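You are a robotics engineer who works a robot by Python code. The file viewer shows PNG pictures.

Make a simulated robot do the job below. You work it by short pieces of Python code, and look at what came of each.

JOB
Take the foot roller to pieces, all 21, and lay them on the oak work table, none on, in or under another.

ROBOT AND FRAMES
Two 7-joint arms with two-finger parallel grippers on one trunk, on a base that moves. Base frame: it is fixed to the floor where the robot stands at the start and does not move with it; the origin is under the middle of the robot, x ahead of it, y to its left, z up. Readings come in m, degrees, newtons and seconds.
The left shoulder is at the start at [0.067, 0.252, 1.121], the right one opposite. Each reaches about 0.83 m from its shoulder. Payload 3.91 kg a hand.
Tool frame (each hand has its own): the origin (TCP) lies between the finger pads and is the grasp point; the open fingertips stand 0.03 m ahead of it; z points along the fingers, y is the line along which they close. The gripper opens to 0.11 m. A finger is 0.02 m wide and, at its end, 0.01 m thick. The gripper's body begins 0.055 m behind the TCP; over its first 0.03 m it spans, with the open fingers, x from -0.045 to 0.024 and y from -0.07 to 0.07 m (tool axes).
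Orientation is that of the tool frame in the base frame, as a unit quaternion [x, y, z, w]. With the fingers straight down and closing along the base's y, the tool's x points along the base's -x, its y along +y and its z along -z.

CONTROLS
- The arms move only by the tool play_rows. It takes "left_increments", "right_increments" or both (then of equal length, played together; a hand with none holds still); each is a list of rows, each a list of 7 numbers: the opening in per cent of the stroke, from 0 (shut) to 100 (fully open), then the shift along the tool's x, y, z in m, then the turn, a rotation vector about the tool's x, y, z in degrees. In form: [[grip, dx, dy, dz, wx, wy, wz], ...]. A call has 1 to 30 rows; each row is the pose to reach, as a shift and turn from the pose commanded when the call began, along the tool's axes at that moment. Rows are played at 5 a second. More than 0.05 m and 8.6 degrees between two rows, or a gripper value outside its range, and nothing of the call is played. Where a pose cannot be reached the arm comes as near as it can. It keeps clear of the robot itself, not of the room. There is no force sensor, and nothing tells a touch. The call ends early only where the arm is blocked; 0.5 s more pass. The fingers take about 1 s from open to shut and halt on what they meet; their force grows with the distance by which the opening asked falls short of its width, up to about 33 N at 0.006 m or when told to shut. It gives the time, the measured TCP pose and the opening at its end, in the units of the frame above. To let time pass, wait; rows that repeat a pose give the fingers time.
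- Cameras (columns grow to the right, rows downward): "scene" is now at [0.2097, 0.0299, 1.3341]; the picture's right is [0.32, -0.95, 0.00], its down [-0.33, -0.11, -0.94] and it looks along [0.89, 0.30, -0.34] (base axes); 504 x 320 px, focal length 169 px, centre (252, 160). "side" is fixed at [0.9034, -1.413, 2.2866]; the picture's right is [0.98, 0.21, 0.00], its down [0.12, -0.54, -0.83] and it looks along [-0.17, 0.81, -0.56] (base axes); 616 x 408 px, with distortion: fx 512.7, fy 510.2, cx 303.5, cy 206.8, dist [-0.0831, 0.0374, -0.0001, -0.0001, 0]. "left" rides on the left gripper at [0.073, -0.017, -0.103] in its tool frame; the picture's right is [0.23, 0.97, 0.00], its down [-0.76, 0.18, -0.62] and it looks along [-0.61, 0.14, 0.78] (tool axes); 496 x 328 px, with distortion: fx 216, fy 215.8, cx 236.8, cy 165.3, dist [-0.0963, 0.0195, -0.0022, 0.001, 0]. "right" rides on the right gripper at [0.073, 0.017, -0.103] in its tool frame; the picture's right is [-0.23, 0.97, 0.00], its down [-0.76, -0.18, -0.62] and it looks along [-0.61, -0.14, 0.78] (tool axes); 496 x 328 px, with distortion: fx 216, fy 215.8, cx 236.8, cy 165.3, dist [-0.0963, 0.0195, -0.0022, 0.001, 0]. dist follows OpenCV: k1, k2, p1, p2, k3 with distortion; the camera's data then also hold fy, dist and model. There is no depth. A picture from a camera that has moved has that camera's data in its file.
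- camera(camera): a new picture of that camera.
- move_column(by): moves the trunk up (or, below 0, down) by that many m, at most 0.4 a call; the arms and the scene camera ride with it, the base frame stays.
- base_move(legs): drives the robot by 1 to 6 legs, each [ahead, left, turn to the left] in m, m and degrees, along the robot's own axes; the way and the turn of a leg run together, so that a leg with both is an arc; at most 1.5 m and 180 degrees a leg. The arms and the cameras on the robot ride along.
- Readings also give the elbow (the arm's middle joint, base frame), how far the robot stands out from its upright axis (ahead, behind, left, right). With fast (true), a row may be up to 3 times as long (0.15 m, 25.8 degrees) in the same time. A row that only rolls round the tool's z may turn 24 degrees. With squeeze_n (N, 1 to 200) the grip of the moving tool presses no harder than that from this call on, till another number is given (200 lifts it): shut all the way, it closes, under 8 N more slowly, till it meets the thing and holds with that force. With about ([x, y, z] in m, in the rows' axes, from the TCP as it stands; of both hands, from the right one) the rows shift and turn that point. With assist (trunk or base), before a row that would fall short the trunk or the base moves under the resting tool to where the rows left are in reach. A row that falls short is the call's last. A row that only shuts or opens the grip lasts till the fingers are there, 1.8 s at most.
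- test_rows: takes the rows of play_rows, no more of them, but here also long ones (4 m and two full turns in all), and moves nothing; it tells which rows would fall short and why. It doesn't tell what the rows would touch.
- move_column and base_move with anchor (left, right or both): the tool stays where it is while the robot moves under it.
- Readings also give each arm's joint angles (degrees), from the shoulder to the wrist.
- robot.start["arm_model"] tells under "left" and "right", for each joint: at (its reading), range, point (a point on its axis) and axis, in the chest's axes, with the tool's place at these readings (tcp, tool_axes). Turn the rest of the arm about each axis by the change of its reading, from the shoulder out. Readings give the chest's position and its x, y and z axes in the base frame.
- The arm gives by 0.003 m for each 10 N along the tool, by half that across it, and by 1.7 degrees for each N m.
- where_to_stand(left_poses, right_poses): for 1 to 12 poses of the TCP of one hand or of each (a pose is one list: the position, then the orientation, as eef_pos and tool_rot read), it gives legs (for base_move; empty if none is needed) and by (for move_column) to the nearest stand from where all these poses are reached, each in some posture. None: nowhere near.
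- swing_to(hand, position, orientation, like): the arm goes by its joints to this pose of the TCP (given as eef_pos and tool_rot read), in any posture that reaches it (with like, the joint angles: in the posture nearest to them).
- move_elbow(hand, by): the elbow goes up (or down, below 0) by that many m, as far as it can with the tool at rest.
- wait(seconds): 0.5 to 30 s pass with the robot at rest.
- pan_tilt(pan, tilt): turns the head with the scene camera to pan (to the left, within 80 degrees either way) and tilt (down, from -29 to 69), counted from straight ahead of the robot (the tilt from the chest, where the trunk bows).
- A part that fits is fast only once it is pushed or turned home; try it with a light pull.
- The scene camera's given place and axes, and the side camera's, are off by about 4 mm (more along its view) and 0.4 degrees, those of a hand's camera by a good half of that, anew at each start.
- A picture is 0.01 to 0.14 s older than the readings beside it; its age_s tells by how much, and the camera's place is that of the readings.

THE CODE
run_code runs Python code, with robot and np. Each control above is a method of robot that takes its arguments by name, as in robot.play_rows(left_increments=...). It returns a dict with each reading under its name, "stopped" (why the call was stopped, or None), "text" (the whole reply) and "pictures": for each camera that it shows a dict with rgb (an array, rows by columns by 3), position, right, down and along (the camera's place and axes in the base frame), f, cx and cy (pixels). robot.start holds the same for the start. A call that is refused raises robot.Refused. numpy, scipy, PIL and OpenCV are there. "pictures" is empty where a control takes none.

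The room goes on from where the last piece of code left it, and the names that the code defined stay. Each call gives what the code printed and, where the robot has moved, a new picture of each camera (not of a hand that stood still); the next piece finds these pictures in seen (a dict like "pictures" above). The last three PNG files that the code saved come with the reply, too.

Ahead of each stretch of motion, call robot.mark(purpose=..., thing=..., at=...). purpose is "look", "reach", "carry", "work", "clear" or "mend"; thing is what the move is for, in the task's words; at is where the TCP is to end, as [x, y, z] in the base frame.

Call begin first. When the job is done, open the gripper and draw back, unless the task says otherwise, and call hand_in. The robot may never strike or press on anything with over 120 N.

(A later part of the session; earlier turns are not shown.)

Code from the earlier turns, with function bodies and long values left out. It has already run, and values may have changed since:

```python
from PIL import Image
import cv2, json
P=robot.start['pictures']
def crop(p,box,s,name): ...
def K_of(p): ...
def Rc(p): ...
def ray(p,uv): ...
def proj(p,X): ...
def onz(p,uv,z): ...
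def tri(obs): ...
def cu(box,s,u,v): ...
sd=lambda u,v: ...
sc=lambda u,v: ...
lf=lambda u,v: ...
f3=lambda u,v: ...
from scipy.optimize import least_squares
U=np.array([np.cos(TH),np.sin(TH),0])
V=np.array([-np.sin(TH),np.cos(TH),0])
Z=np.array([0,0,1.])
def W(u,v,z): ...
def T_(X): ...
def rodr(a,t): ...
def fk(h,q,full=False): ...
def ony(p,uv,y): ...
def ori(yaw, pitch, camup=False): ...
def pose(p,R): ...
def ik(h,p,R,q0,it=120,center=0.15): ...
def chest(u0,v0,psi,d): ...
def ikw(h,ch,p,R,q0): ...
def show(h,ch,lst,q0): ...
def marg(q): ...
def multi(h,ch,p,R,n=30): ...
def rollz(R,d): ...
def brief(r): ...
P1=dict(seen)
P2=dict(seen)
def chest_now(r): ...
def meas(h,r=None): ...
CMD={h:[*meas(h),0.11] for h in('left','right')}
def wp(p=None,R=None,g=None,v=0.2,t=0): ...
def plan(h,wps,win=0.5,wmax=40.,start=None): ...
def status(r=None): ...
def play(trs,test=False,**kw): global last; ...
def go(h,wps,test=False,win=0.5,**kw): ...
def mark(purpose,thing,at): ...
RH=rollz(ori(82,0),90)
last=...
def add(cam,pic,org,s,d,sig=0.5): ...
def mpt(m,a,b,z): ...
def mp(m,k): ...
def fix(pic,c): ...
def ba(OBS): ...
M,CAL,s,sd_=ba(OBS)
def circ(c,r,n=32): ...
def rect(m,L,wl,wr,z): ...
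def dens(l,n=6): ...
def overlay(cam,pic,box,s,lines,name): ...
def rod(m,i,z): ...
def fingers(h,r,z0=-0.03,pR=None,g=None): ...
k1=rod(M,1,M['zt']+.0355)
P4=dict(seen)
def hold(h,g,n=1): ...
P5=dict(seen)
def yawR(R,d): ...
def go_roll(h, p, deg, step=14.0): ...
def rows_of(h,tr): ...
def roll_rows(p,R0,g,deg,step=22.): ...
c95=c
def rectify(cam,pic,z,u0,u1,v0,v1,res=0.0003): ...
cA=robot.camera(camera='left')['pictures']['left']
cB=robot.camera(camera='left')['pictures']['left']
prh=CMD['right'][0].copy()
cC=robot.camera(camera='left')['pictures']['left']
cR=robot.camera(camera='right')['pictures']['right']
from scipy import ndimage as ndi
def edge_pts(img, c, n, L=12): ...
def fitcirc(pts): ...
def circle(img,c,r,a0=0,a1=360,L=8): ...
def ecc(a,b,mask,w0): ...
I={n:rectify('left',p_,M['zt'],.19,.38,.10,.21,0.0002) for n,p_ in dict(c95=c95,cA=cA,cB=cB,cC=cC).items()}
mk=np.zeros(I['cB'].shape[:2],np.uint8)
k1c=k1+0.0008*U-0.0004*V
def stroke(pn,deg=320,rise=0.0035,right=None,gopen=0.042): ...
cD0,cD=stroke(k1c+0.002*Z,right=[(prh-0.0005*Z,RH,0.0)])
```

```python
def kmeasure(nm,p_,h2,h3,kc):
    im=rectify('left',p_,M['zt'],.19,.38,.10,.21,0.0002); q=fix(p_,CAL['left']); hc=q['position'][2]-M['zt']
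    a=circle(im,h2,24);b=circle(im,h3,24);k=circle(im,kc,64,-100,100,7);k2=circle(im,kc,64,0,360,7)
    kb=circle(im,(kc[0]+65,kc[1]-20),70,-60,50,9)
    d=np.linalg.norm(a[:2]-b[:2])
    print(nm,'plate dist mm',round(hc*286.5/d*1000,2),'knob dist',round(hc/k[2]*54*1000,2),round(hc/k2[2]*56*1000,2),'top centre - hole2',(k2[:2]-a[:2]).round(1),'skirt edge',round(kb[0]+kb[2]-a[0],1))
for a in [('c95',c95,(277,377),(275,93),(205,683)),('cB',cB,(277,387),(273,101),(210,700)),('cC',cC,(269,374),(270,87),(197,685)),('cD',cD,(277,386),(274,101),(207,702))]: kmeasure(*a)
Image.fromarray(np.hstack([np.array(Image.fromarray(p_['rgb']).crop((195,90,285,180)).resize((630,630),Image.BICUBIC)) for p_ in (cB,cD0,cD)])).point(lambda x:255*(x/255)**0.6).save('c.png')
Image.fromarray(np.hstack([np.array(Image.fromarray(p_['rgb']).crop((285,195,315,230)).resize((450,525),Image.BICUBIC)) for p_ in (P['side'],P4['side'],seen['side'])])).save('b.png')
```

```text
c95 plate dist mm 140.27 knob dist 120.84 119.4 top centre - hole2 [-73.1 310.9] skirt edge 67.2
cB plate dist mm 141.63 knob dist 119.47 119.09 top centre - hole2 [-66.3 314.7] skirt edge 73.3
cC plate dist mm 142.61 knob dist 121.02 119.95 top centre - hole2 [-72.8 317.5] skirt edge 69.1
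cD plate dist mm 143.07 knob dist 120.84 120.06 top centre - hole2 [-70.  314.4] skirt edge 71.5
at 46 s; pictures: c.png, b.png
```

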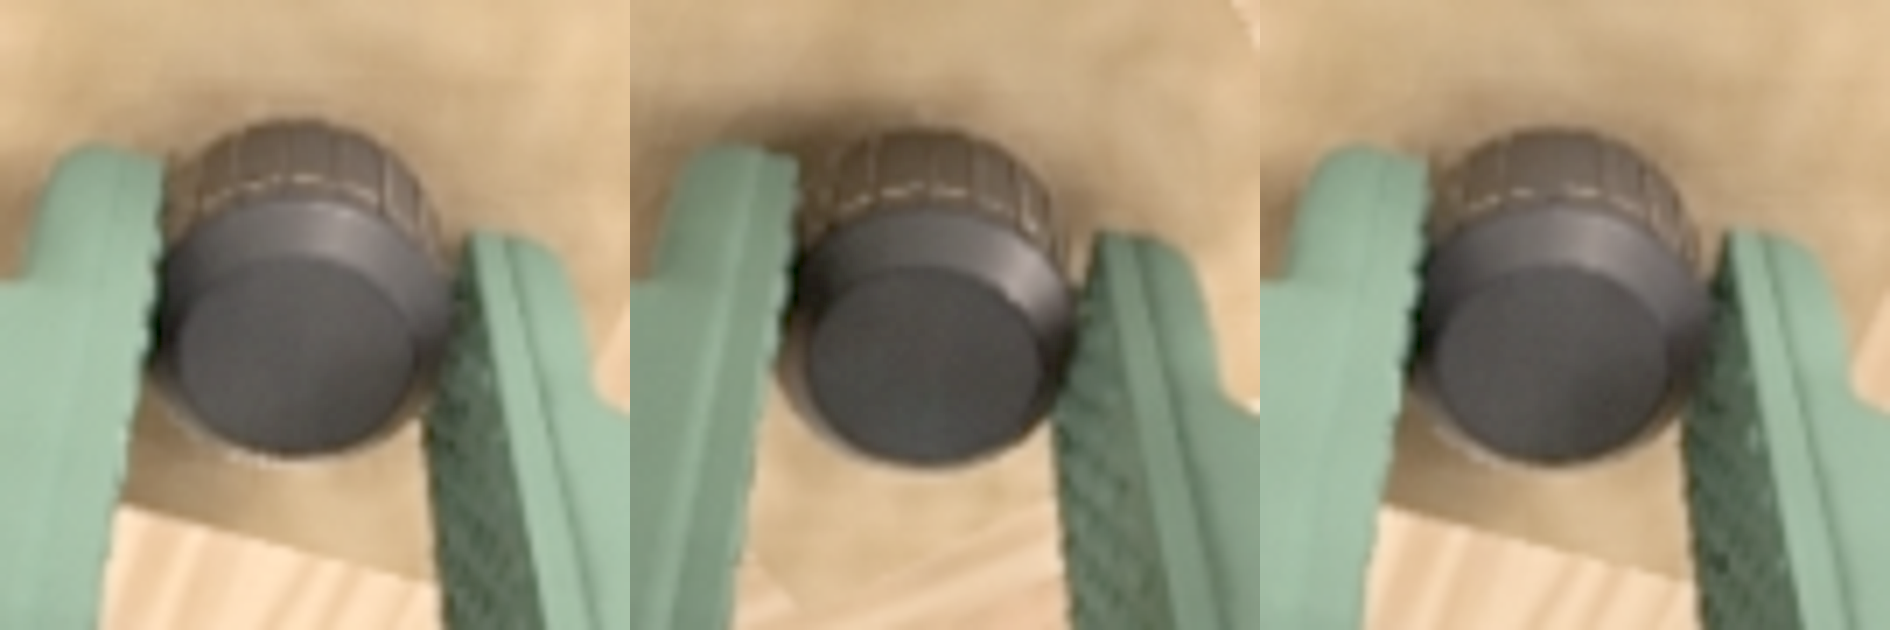

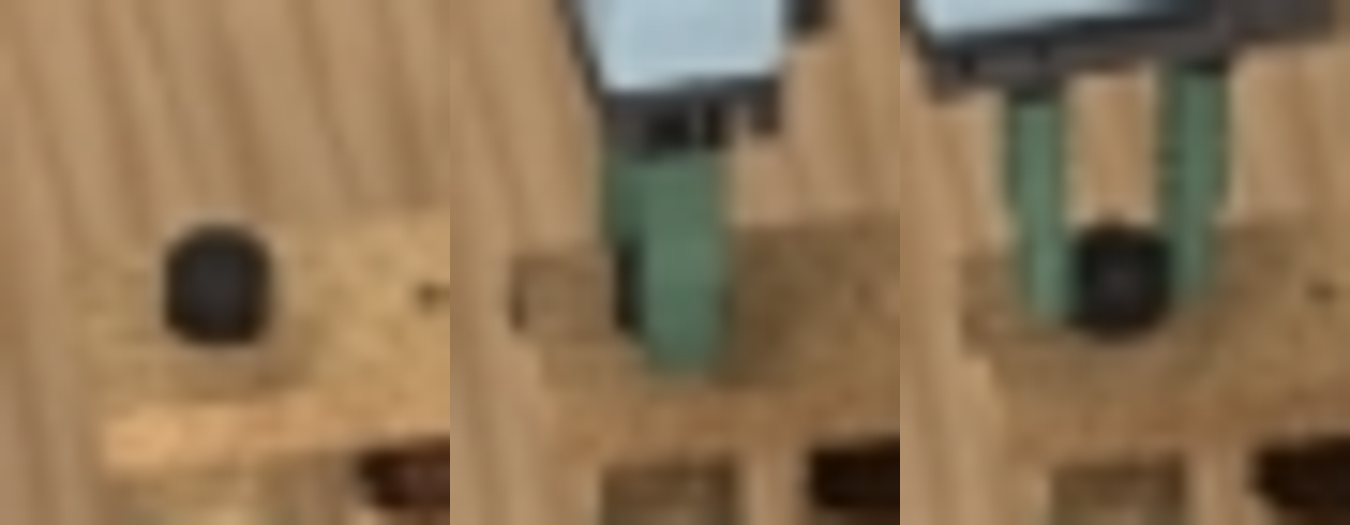

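```python
sn=np.mean([robot.camera(camera='side')['pictures']['side']['rgb'].astype(float) for i in range(4)],0)
s0=np.mean([p_['side']['rgb'].astype(float) for p_ in (P,P1,P2)],0)
np.set_printoptions(linewidth=200)
for nm,im in(('start',s0),('now',sn)):
    print(nm); print(im[207:230,299,0].round().astype(int)); print(im[207:230,300,0].round().astype(int))
    print(' hole2',im[211:219,313:315,0].mean(1).round().astype(int),' edge',im[217:229,312:316,0].mean(1).round().astype(int))
    print(' knob2',im[203:217,341,0].round().astype(int))
```

```text
start
[170 170 162  82  48  48  49  52  48  46  56 127 146 151 152 198 205 201 182 158 162 166 184]
[165 167 164  87  49  48  48  50  46  44  55 129 143 147 154 192 196 190 173 158 165 173 189]
 hole2 [184 186 179 130 151 178 183 186]  edge [183 186 186 185 186 186 179 108  72  80  76  69]
 knob2 [116 118 102  47  46  50  59  54  52  51  91 155 166 165]
now
[169 168 122  51  32  35  48  44  35  37  69 120 130 138 138 146 147 147 122  92  95 102 126]
[164 166 152  67  32  33  42  41  38  38  78 124 132 138 138 141 141 138 115  88  98 109 129]
 hole2 [151 151 150 127 140 143 145 148]  edge [146 148 146 137 130 130 121  58  35  35  36  34]
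 knob2 [111 112  96  47  45  48  54  53  50  56 107 154 158 164]
at 46 s; pictures: none, as the robot has not moved
```

```python
pt=k1c.copy(); pt[2]=1.153
mark('work','near cap, pulled off its rod',pt)
play({'left':plan('left',[wp(pt,t=1.0)],0.2),'right':plan('right',[wp(prh-0.005*Z,t=1.0)],0.2)}); status()
cE=robot.camera(camera='left')['pictures']['left']
Image.fromarray(np.hstack([rectify('left',p_,M['zt'],.19,.38,.10,.21,0.0002) for p_ in (cD,cE)])).save('a.png')
```

```text
left T [0.2445 0.155  1.1442] dev mm [ 1.5  1.5 -8.8] deg [-0.1  0.3 -0.2] open 0.0283 q [ 128   31 -105   94  110  -86  166] elbow [0.12 0.43 1.34]
right T [0.3247 0.1083 1.094 ] dev mm [0.9 2.7 5.3] deg [0.7 0.5 0.4] open 0.0176 q [  73    0  -49   51  -53   58 -172] elbow [ 0.01 -0.19  1.08]
clock 47.1 stopped None chest z 1.239
at 47 s; pictures: scene, side, a.png
```

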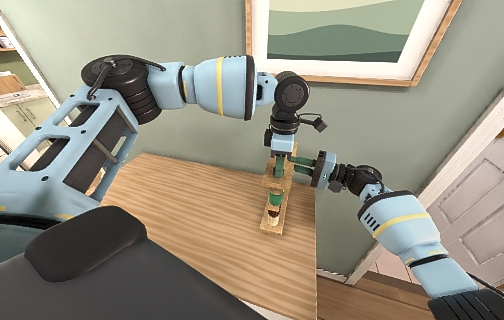

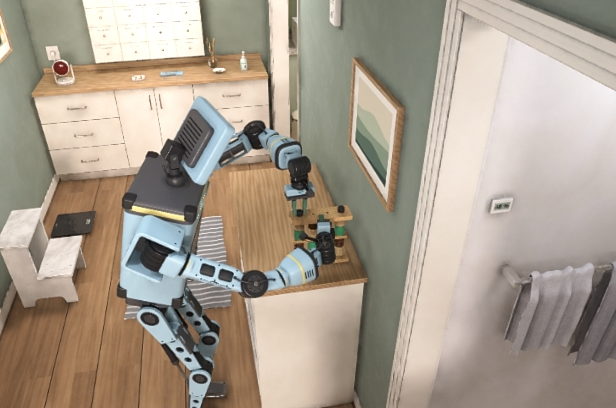

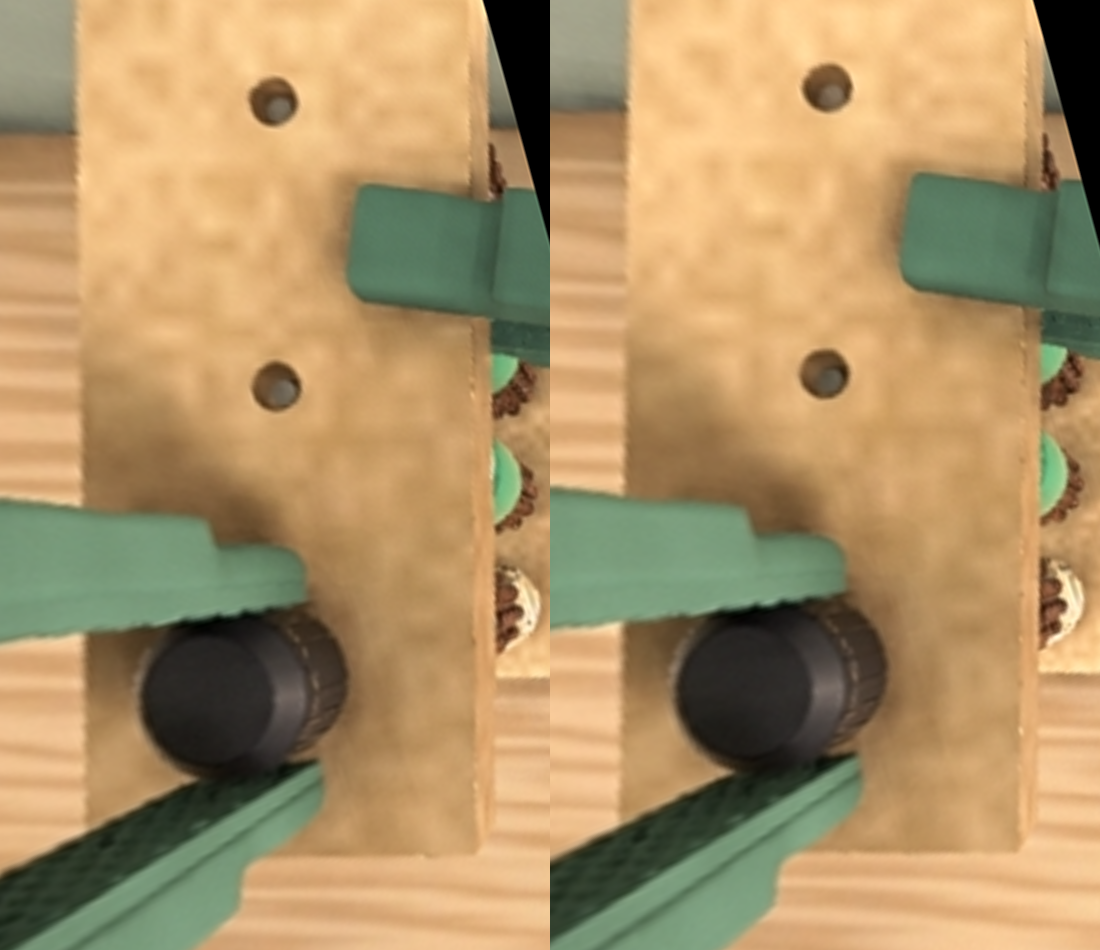

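```python
kmeasure('cD',cD,(277,386),(274,101),(207,702)); kmeasure('cE',cE,(275,374),(278,88),(192,688))
sn2=np.mean([robot.camera(camera='side')['pictures']['side']['rgb'].astype(float) for i in range(4)],0)
for nm,im in(('start',s0),('7N',sn),('now',sn2)):
    print(nm); print(im[207:230,299,0].round().astype(int)); print(im[207:230,300,0].round().astype(int))
    print(' hole2',im[211:219,313:315,0].mean(1).round().astype(int),' edge',im[217:229,312:316,0].mean(1).round().astype(int))
    print(' knob2',im[203:217,341,0].round().astype(int))
cR2=robot.camera(camera='right')['pictures']['right']
Image.fromarray(np.hstack([np.array(Image.fromarray(p_['rgb']).crop((0,0,300,260)).resize((900,780),Image.BICUBIC)) for p_ in (P5['right'],cR2)])).save('b.png')
Image.fromarray(np.hstack([np.array(Image.fromarray(p_['rgb']).crop((175,70,305,200)).resize((780,780),Image.BICUBIC)) for p_ in (cD,cE)])).point(lambda x:255*(x/255)**0.6).save('c.png')
```

```text
cD plate dist mm 143.07 knob dist 120.84 120.06 top centre - hole2 [-70.  314.4] skirt edge 71.5
cE plate dist mm 144.81 knob dist 121.08 119.25 top centre - hole2 [-81.2 318.4] skirt edge 63.3
start
[170 170 162  82  48  48  49  52  48  46  56 127 146 151 152 198 205 201 182 158 162 166 184]
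[165 167 164  87  49  48  48  50  46  44  55 129 143 147 154 192 196 190 173 158 165 173 189]
 hole2 [184 186 179 130 151 178 183 186]  edge [183 186 186 185 186 186 179 108  72  80  76  69]
 knob2 [116 118 102  47  46  50  59  54  52  51  91 155 166 165]
7N
[169 168 122  51  32  35  48  44  35  37  69 120 130 138 138 146 147 147 122  92  95 102 126]
[164 166 152  67  32  33  42  41  38  38  78 124 132 138 138 141 141 138 115  88  98 109 129]
 hole2 [151 151 150 127 140 143 145 148]  edge [146 148 146 137 130 130 121  58  35  35  36  34]
 knob2 [111 112  96  47  45  48  54  53  50  56 107 154 158 164]
now
[170 155  78  30  28  47  47  39  38  50 110 119 125 130 138 142 143 134 102  96 103 121 126]
[164 157  85  32  28  46  45  39  38  57 105 122 125 128 132 134 130 119  92  89  96 106 107]
 hole2 [154 149 138 117 143 146 151 149]  edge [150 148 146 144 140 139 109  48  37  42  41  35]
 knob2 [113 114  72  44  44  46  55  52  50  60 118 143 142 152]
at 47 s; pictures: b.png, c.png
```

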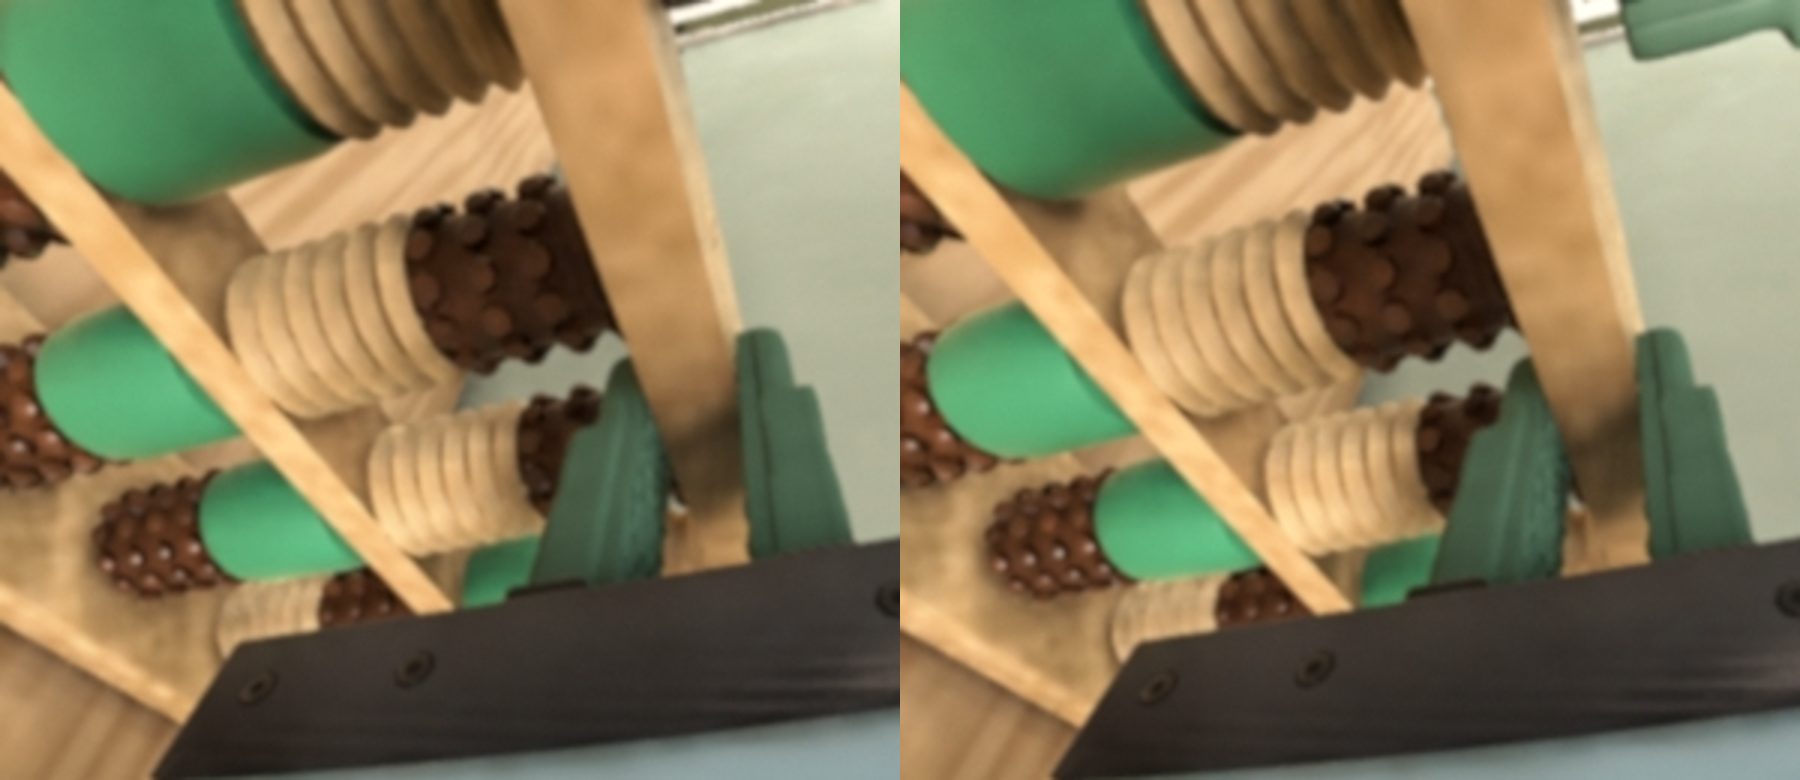

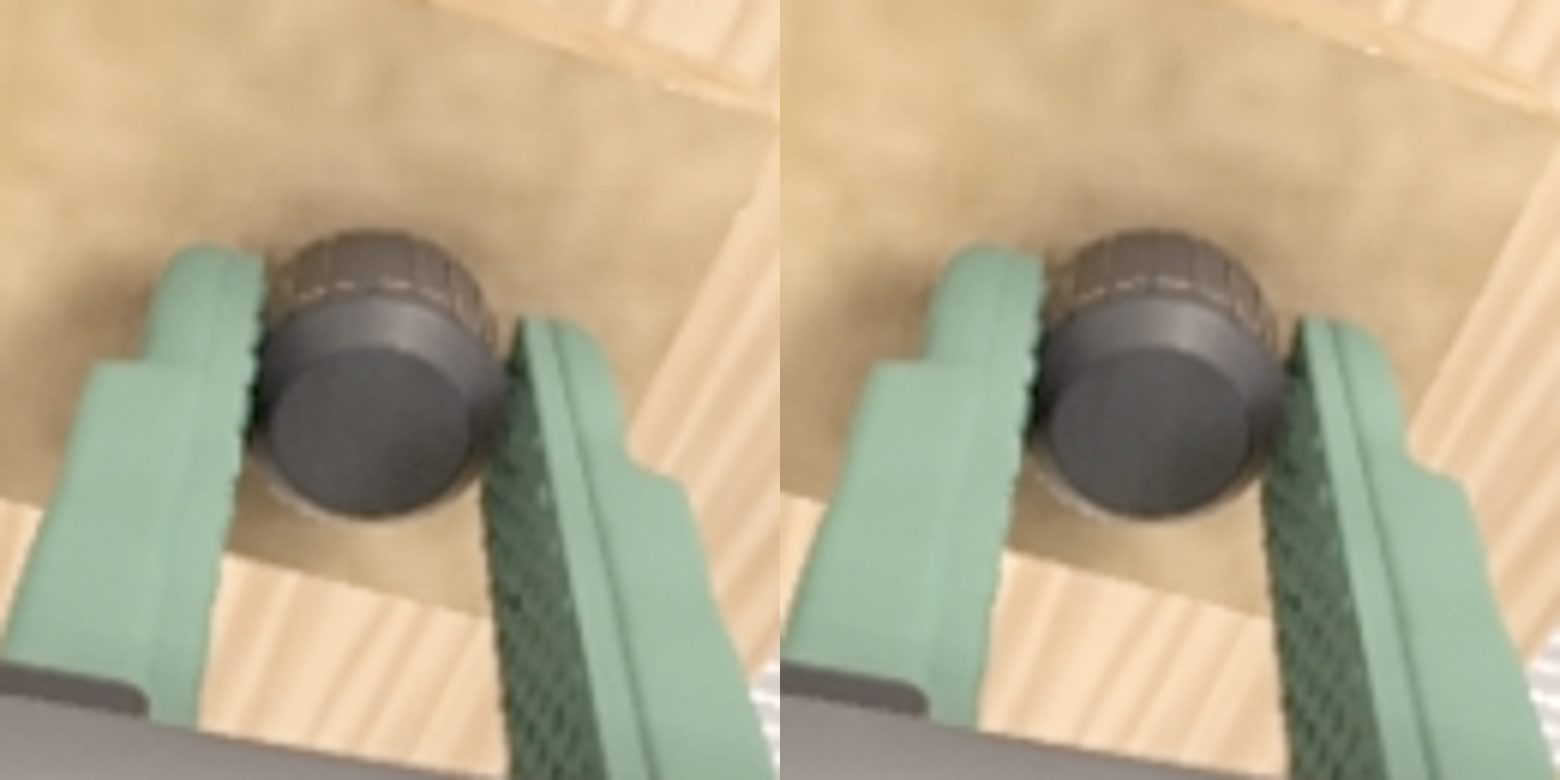

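```python
pt=k1c.copy(); pt[2]=1.158
mark('work','near cap, pulled off its rod',pt)
play({'left':plan('left',[wp(pt,t=0.6)],0.2),'right':plan('right',[wp(prh-0.006*Z,t=0.6)],0.2)}); status()
cF=robot.camera(camera='left')['pictures']['left']
Image.fromarray(np.hstack([rectify('left',p_,M['zt'],.19,.38,.10,.21,0.0002) for p_ in (cE,cF)])).save('a.png')
```

```text
left T [0.2461 0.1559 1.1463] dev mm [  3.1   2.5 -11.7] deg [ 0.1  0.3 -0. ] open 0.0283 q [ 128   31 -105   94  110  -87  166] elbow [0.11 0.44 1.35]
right T [0.325  0.1081 1.0934] dev mm [1.1 2.5 5.7] deg [0.9 0.7 0.5] open 0.0178 q [  73    0  -48   50  -52   59 -172] elbow [ 0.01 -0.19  1.08]
clock 48.1 stopped None chest z 1.239
at 48 s; pictures: scene, side, a.png
```

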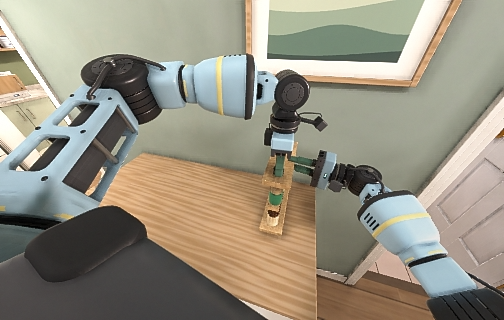

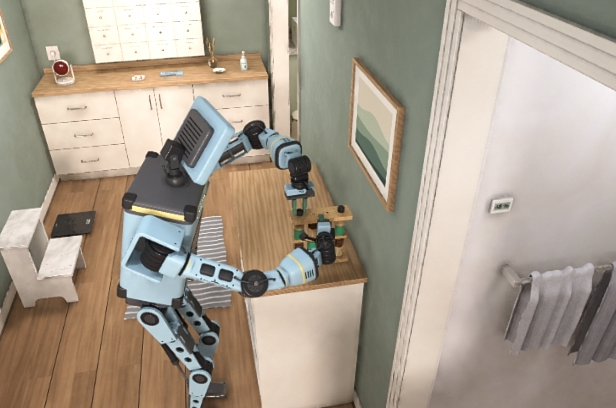

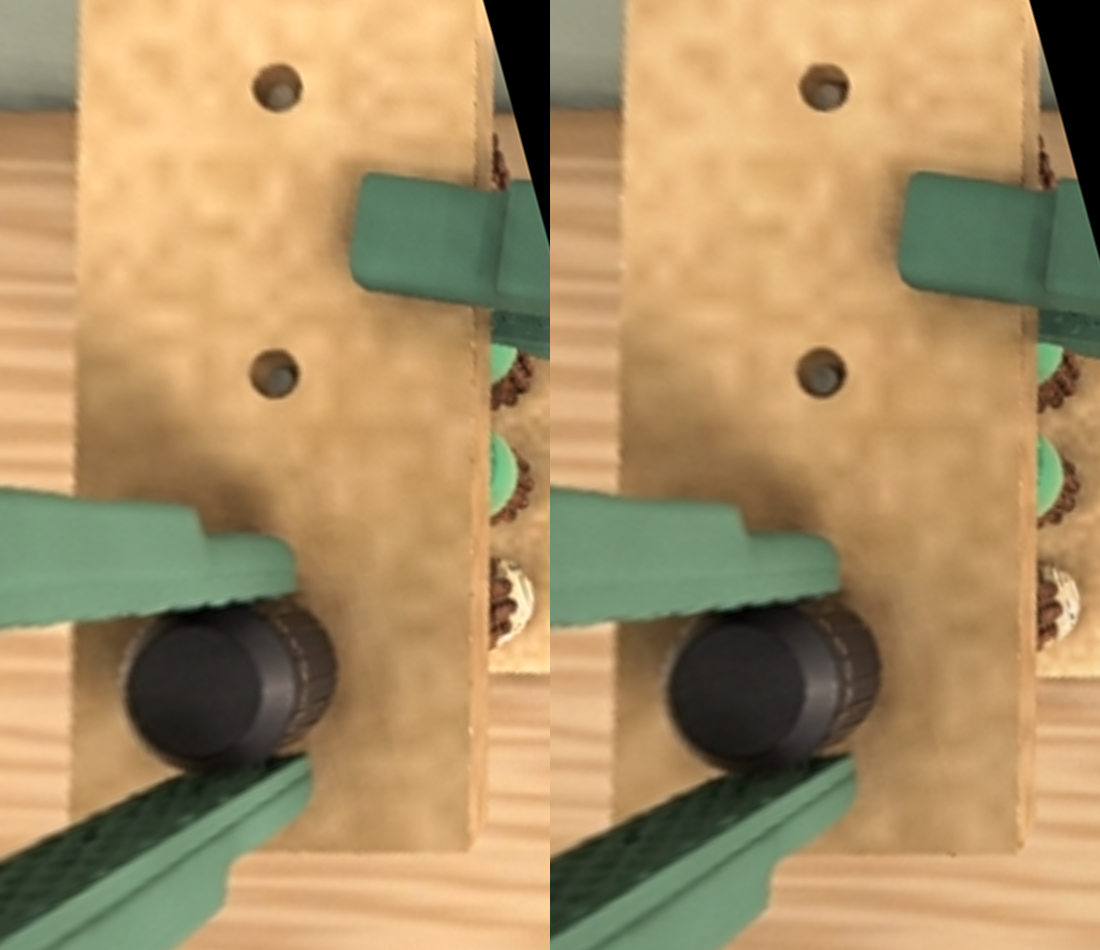

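```python
pn=k1c.copy(); pn[2]=1.1405
mark('work','near knob, unscrewed',pn)
R0=CMD['left'][1]
trL=plan('left',[wp(pn,t=0.8)],0.2); trR=plan('right',[wp(prh-0.0003*Z,t=0.8)],0.2)
trL+=[(pn,R0,0.05)]+roll_rows(pn,R0,0.05,-95)
play({'left':trL,'right':trR}); status()
cG=robot.camera(camera='left')['pictures']['left']; sG=robot.camera(camera='scene')['pictures']['scene']
Image.fromarray(np.hstack([rectify('left',p_,M['zt'],.19,.33,.10,.21,0.00015) for p_ in (P4['left'],cG)])).save('a.png')
Image.fromarray(np.hstack([np.array(Image.fromarray(p_['rgb']).crop((255,150,305,200)).resize((750,750),Image.BICUBIC)) for p_ in (P4['scene'],sG)])).save('b.png')
Image.fromarray(np.hstack([np.array(Image.fromarray(p_['rgb']).crop((175,50,315,200)).resize((840,900),Image.BICUBIC)) for p_ in (P4['left'],cG)])).point(lambda x:255*(x/255)**0.7).save('c.png')
```

```text
left T [0.2431 0.1531 1.1401] dev mm [ 0.2 -0.4 -0.4] deg [-0.  -0.1 -0.1] open 0.0505 q [122  32 -98  94 105 -90  73] elbow [0.12 0.44 1.32]
right T [0.3223 0.1062 1.091 ] dev mm [-1.5  0.7 -2.4] deg [-0.1 -0.2  0.6] open 0.0175 q [  73    0  -47   51  -55   60 -172] elbow [ 0.01 -0.19  1.08]
clock 51.4 stopped None chest z 1.2366
at 51 s; pictures: scene, left, side, a.png, b.png, c.png
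```

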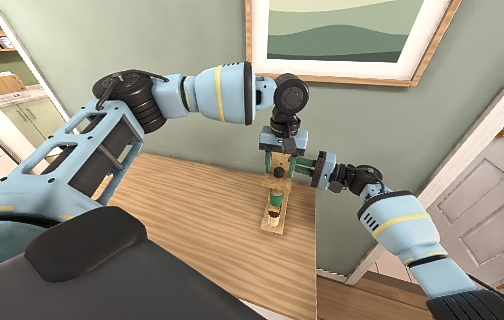

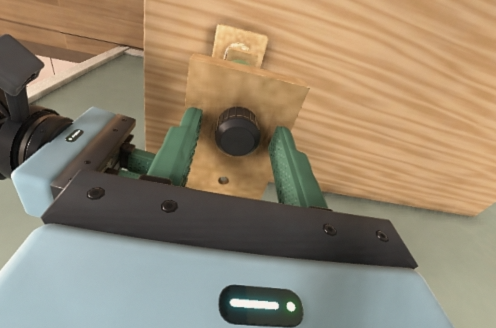

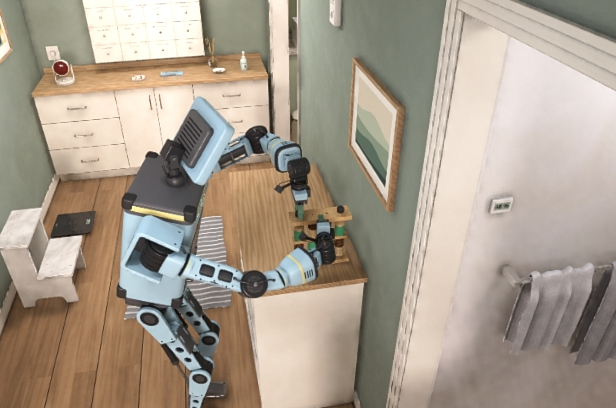

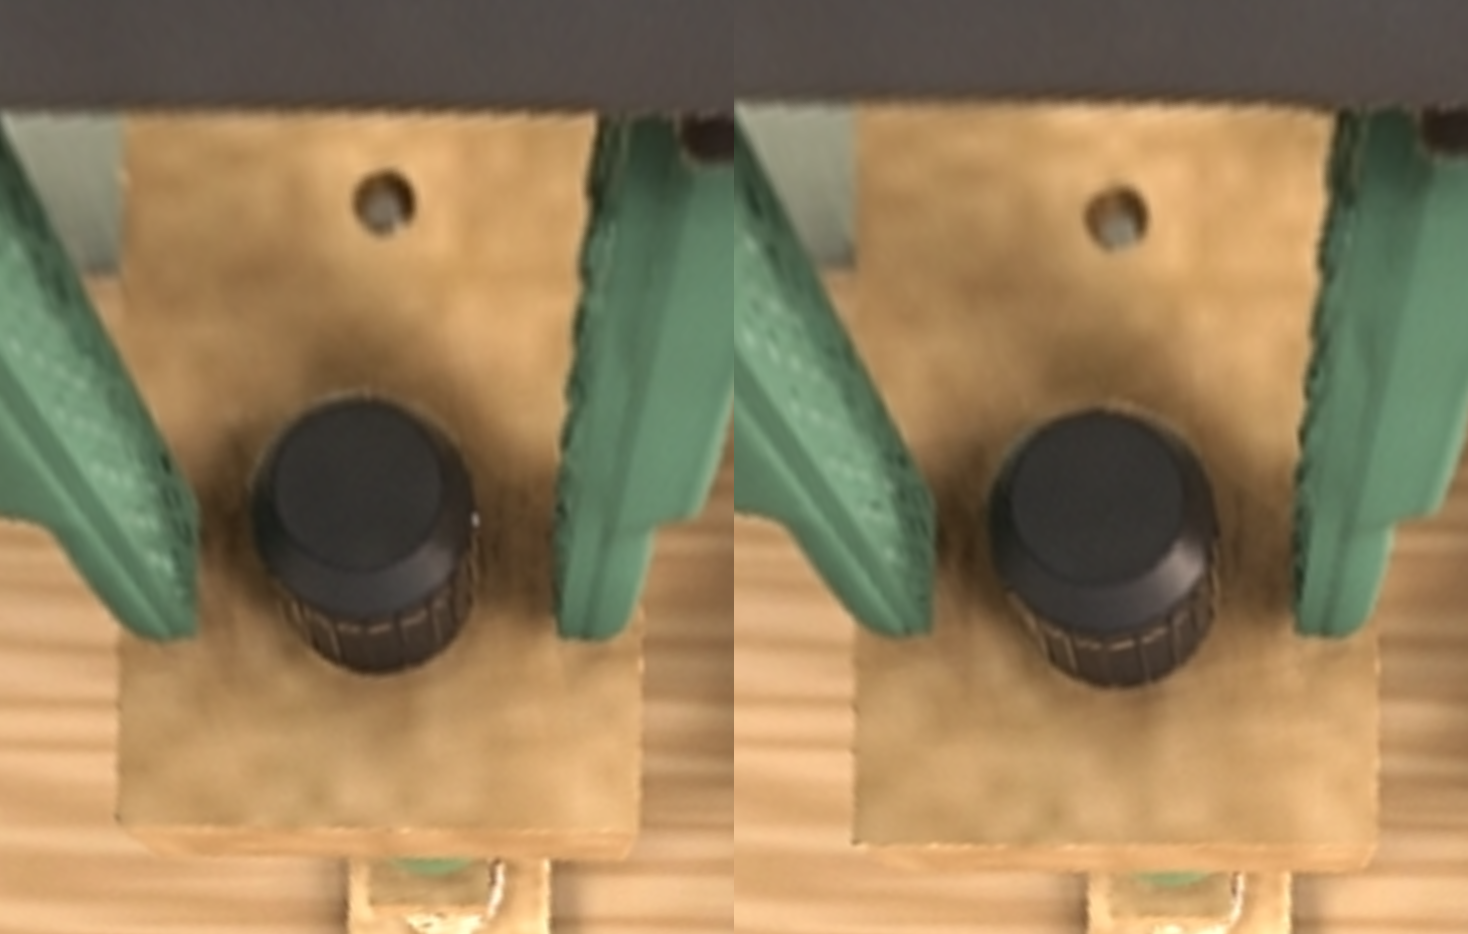

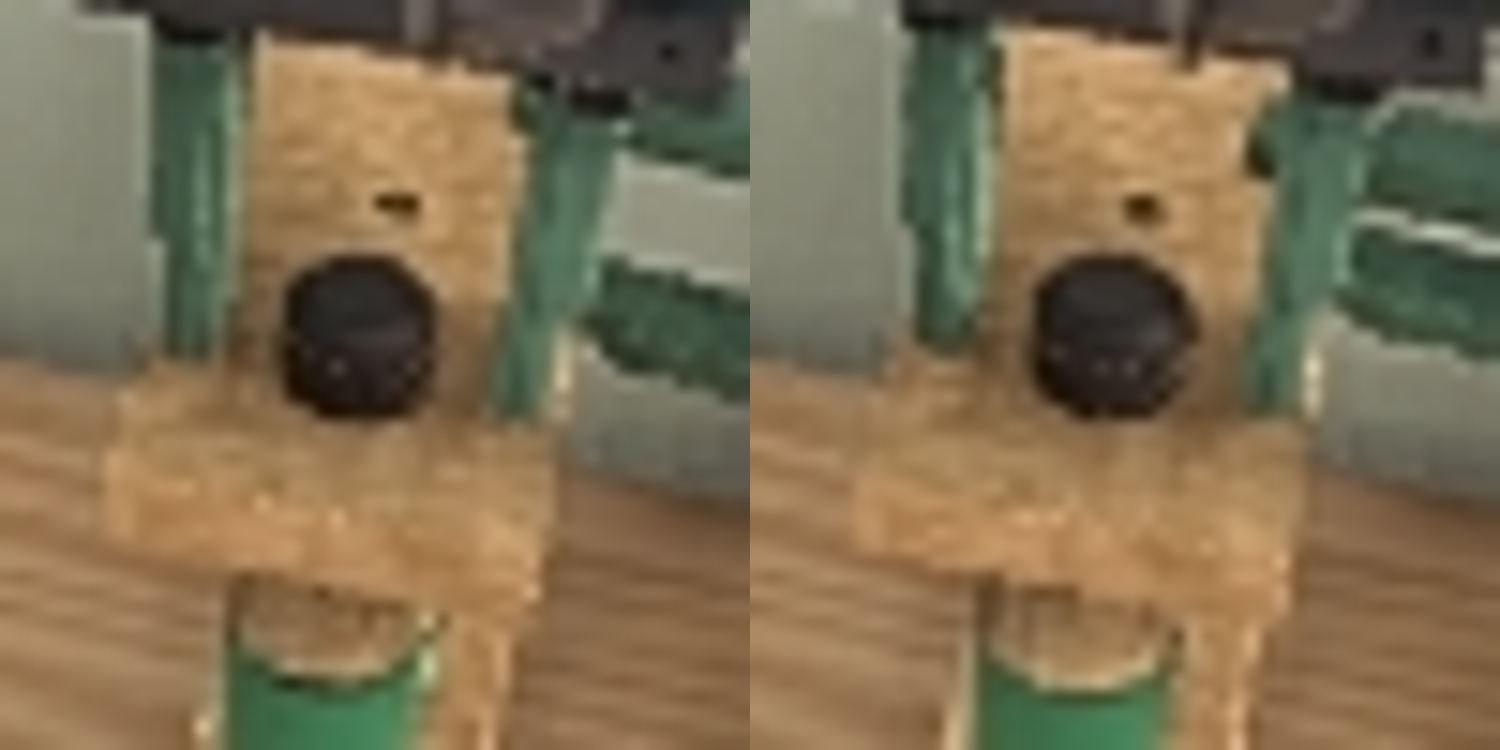

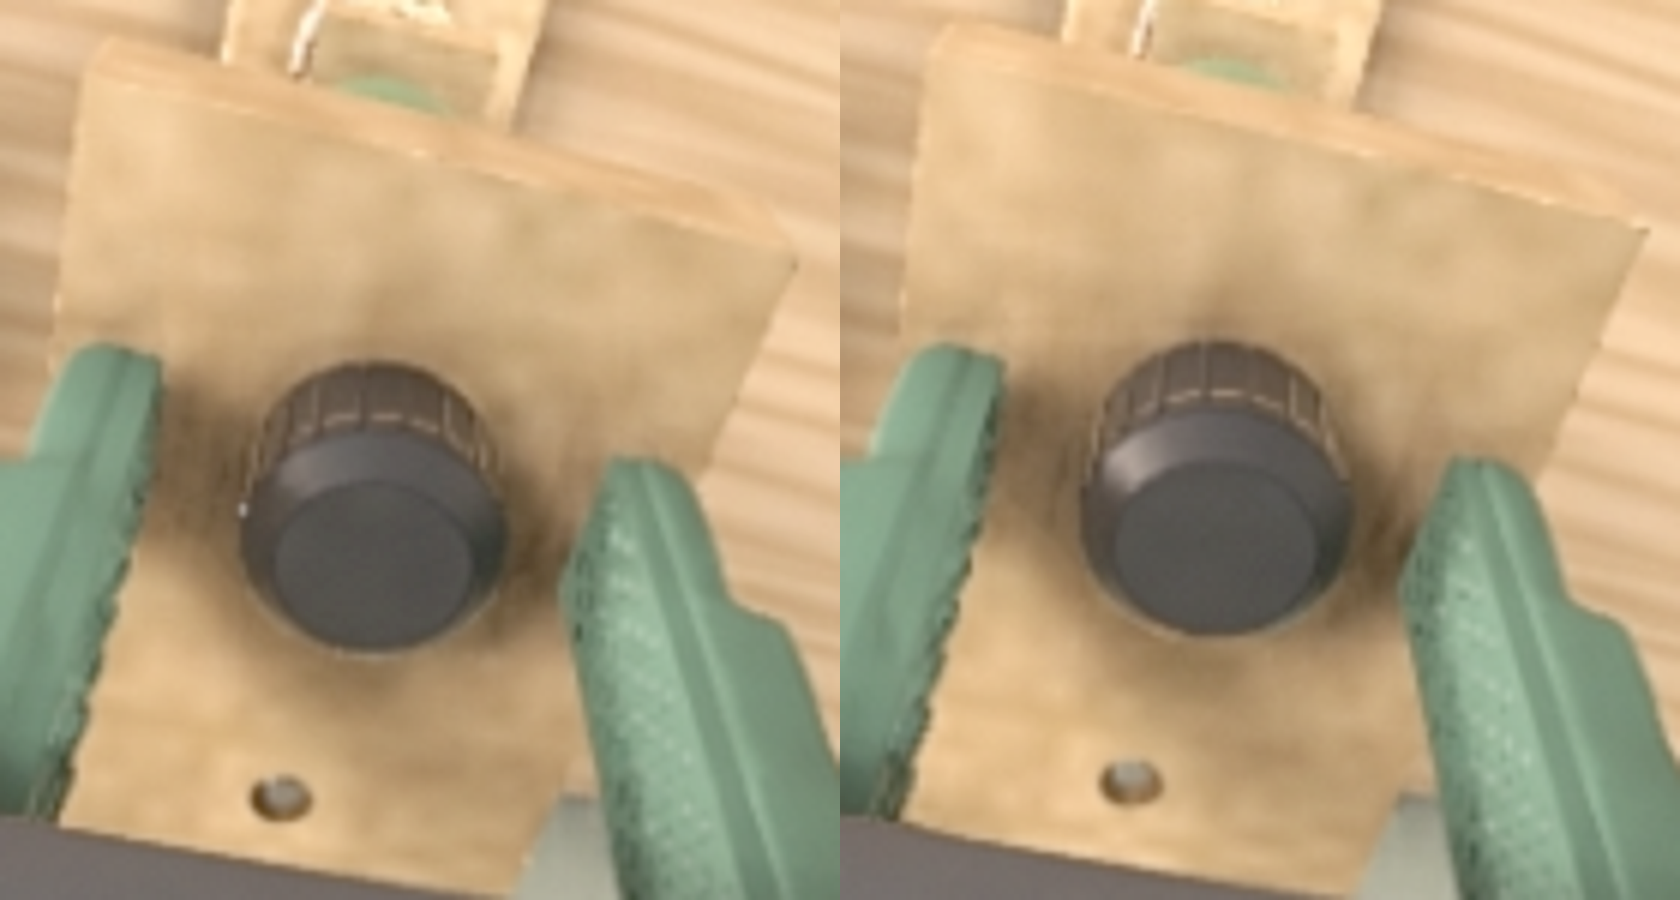

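```python
def sideprof():
    im=np.mean([robot.camera(camera='side')['pictures']['side']['rgb'].astype(float) for i in range(2)],0)
    print(' k1',im[205:221,299:301,0].mean(1).round().astype(int),' hole2',im[211:219,313:315,0].mean(1).round().astype(int),' k2',im[203:217,341,0].round().astype(int))
pn=k1c-0.0005*U; pn[2]=1.1405
R0=CMD['left'][1]
trB=[(pn,R0,0.042)]+roll_rows(pn,R0,0.042,-225); trB.append((pn,trB[-1][1],0.0))
play({'left':trB}); za=last['left_eef_pos'][2]
R0=CMD['left'][1]; pu=pn+0.003*Z
play({'left':[(pu,R0,0.0)]+roll_rows(pu,R0,0.0,320)}); print(za,last['left_eef_pos'][2],pu[2]); status(); sideprof()
cH=robot.camera(camera='left')['pictures']['left']
Image.fromarray(np.hstack([rectify('left',p_,M['zt'],.19,.38,.10,.21,0.0002) for p_ in (c95,cD,cH)])).save('a.png')
```

```text
1.1397 1.1411 1.1435
left T [0.2426 0.1538 1.1411] dev mm [ 0.1  0.4 -2.4] deg [-0.3  0.1 -0.1] open 0.0285 q [ 128   31 -106   94  110  -85  166] elbow [0.12 0.44 1.35]
right T [0.3241 0.1082 1.0929] dev mm [ 0.2  2.6 -0.5] deg [-0.2 -0.   0.3] open 0.0175 q [  73    0  -47   51  -55   59 -172] elbow [ 0.01 -0.19  1.08]
clock 59.3 stopped None chest z 1.2386
 k1 [161 163 164 165 105  43  34  35  42  42  38  44  91 108 118 124]  hole2 [151 150 158 143 141 142 146 148]  k2 [114 114  74  43  46  50  58  54  52  64 118 144 147 158]
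at 59 s; pictures: scene, left, side, a.png
```

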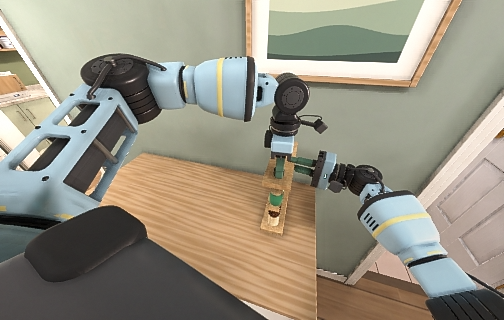

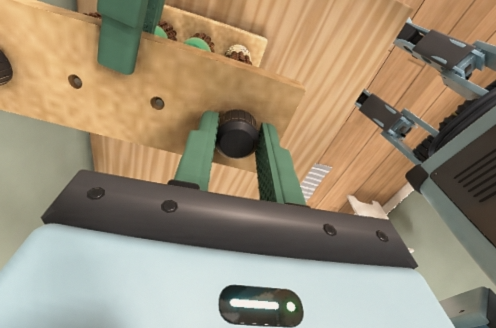

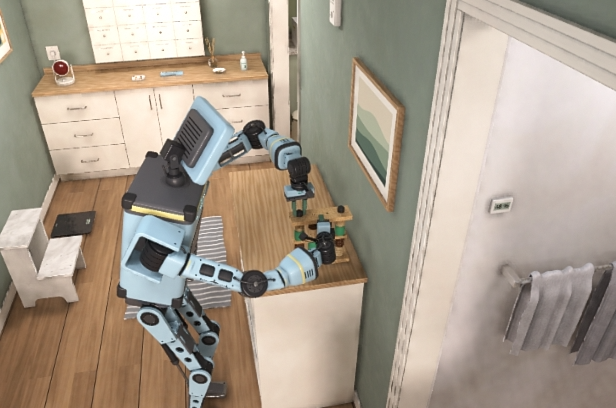

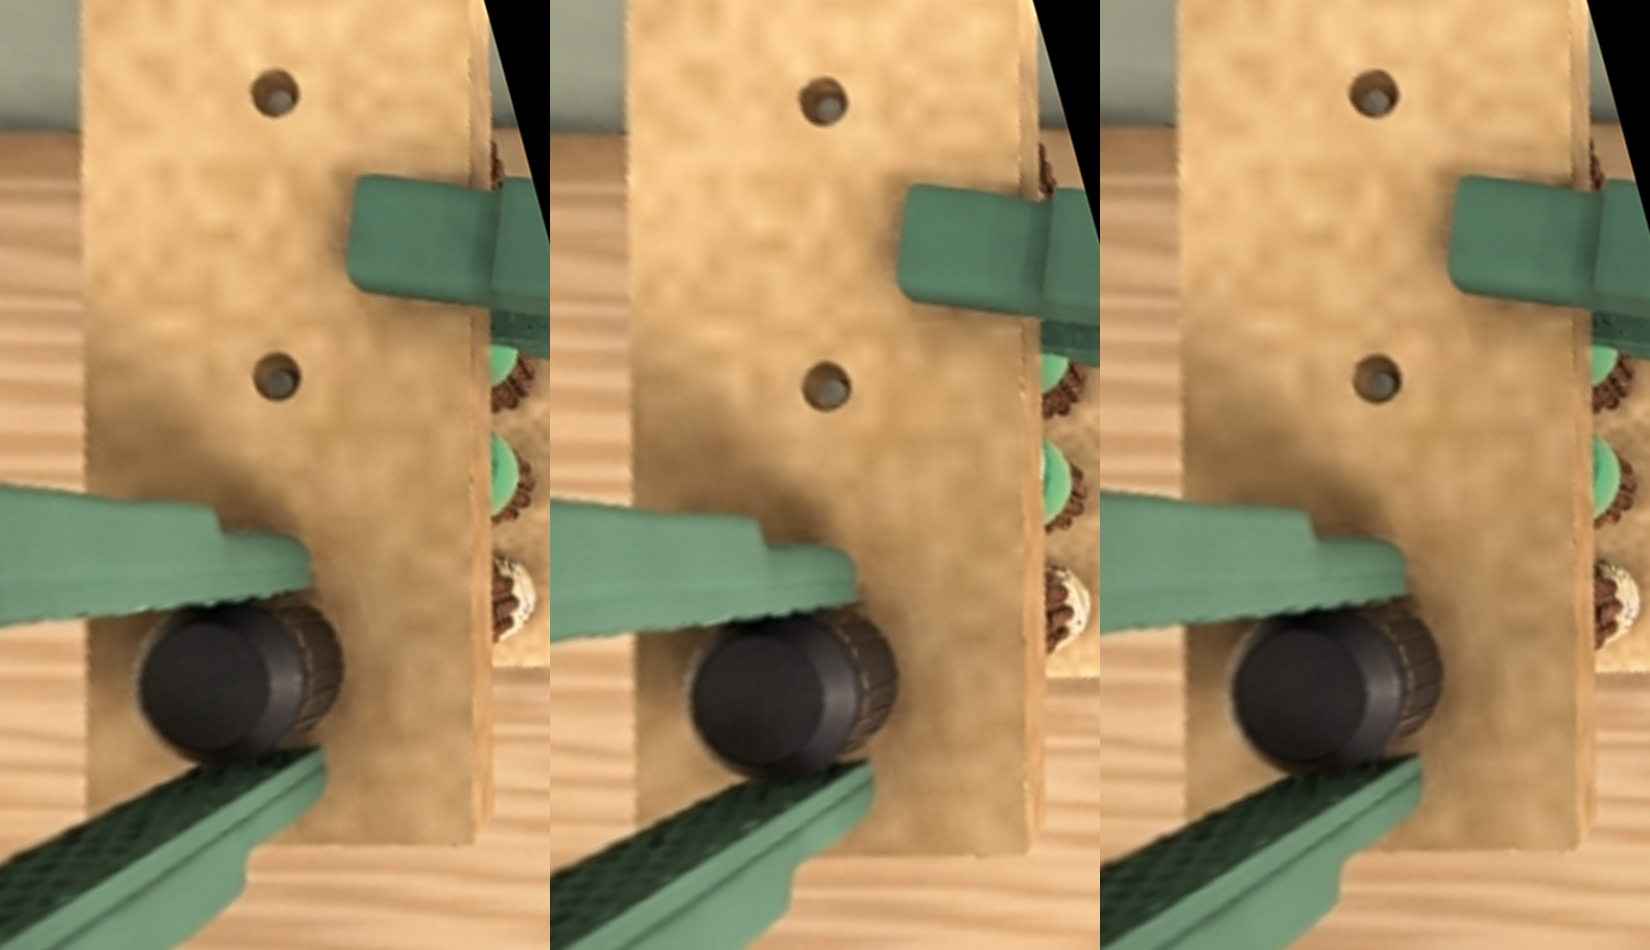

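```python
kmeasure('cH',cH,(277,378),(275,93),(200,695))
pn[2]=1.1413
cI0,cI=stroke(pn.copy(),rise=0.003); sideprof()
Image.fromarray(np.hstack([rectify('left',p_,M['zt'],.19,.38,.10,.21,0.0002) for p_ in (c95,cH,cI)])).save('a.png')
kmeasure('cI',cI,(277,378),(275,93),(197,695))
```

```text
cH plate dist mm 143.14 knob dist 120.28 118.51 top centre - hole2 [-78.  317.5] skirt edge 66.0
z 1.1413 1.1427 cam 1.2456 1.2459 cmd 1.1413 1.1442999999999999
left T [0.2443 0.153  1.1427] dev mm [ 1.8 -0.5 -1.6] deg [ 0.1 -0.1  0.1] open 0.0282 q [ 128   31 -107   94  110  -85  166] elbow [0.11 0.43 1.35]
right T [0.3243 0.1079 1.0934] dev mm [ 0.4  2.3 -0. ] deg [-0.4  0.   0.3] open 0.0175 q [  73    0  -47   50  -55   60 -172] elbow [ 0.01 -0.19  1.08]
clock 68.4 stopped None chest z 1.2388
 k1 [163 164 166 164  94  37  34  38  44  40  39  48 101 113 122 130]  hole2 [151 150 148 129 139 142 146 147]  k2 [112 112  76  44  46  48  54  52  48  59 118 151 157 162]
cI plate dist mm 144.07 knob dist 119.12 117.98 top centre - hole2 [-76.9 317.4] skirt edge 67.7
at 68 s; pictures: scene, side, a.png
```

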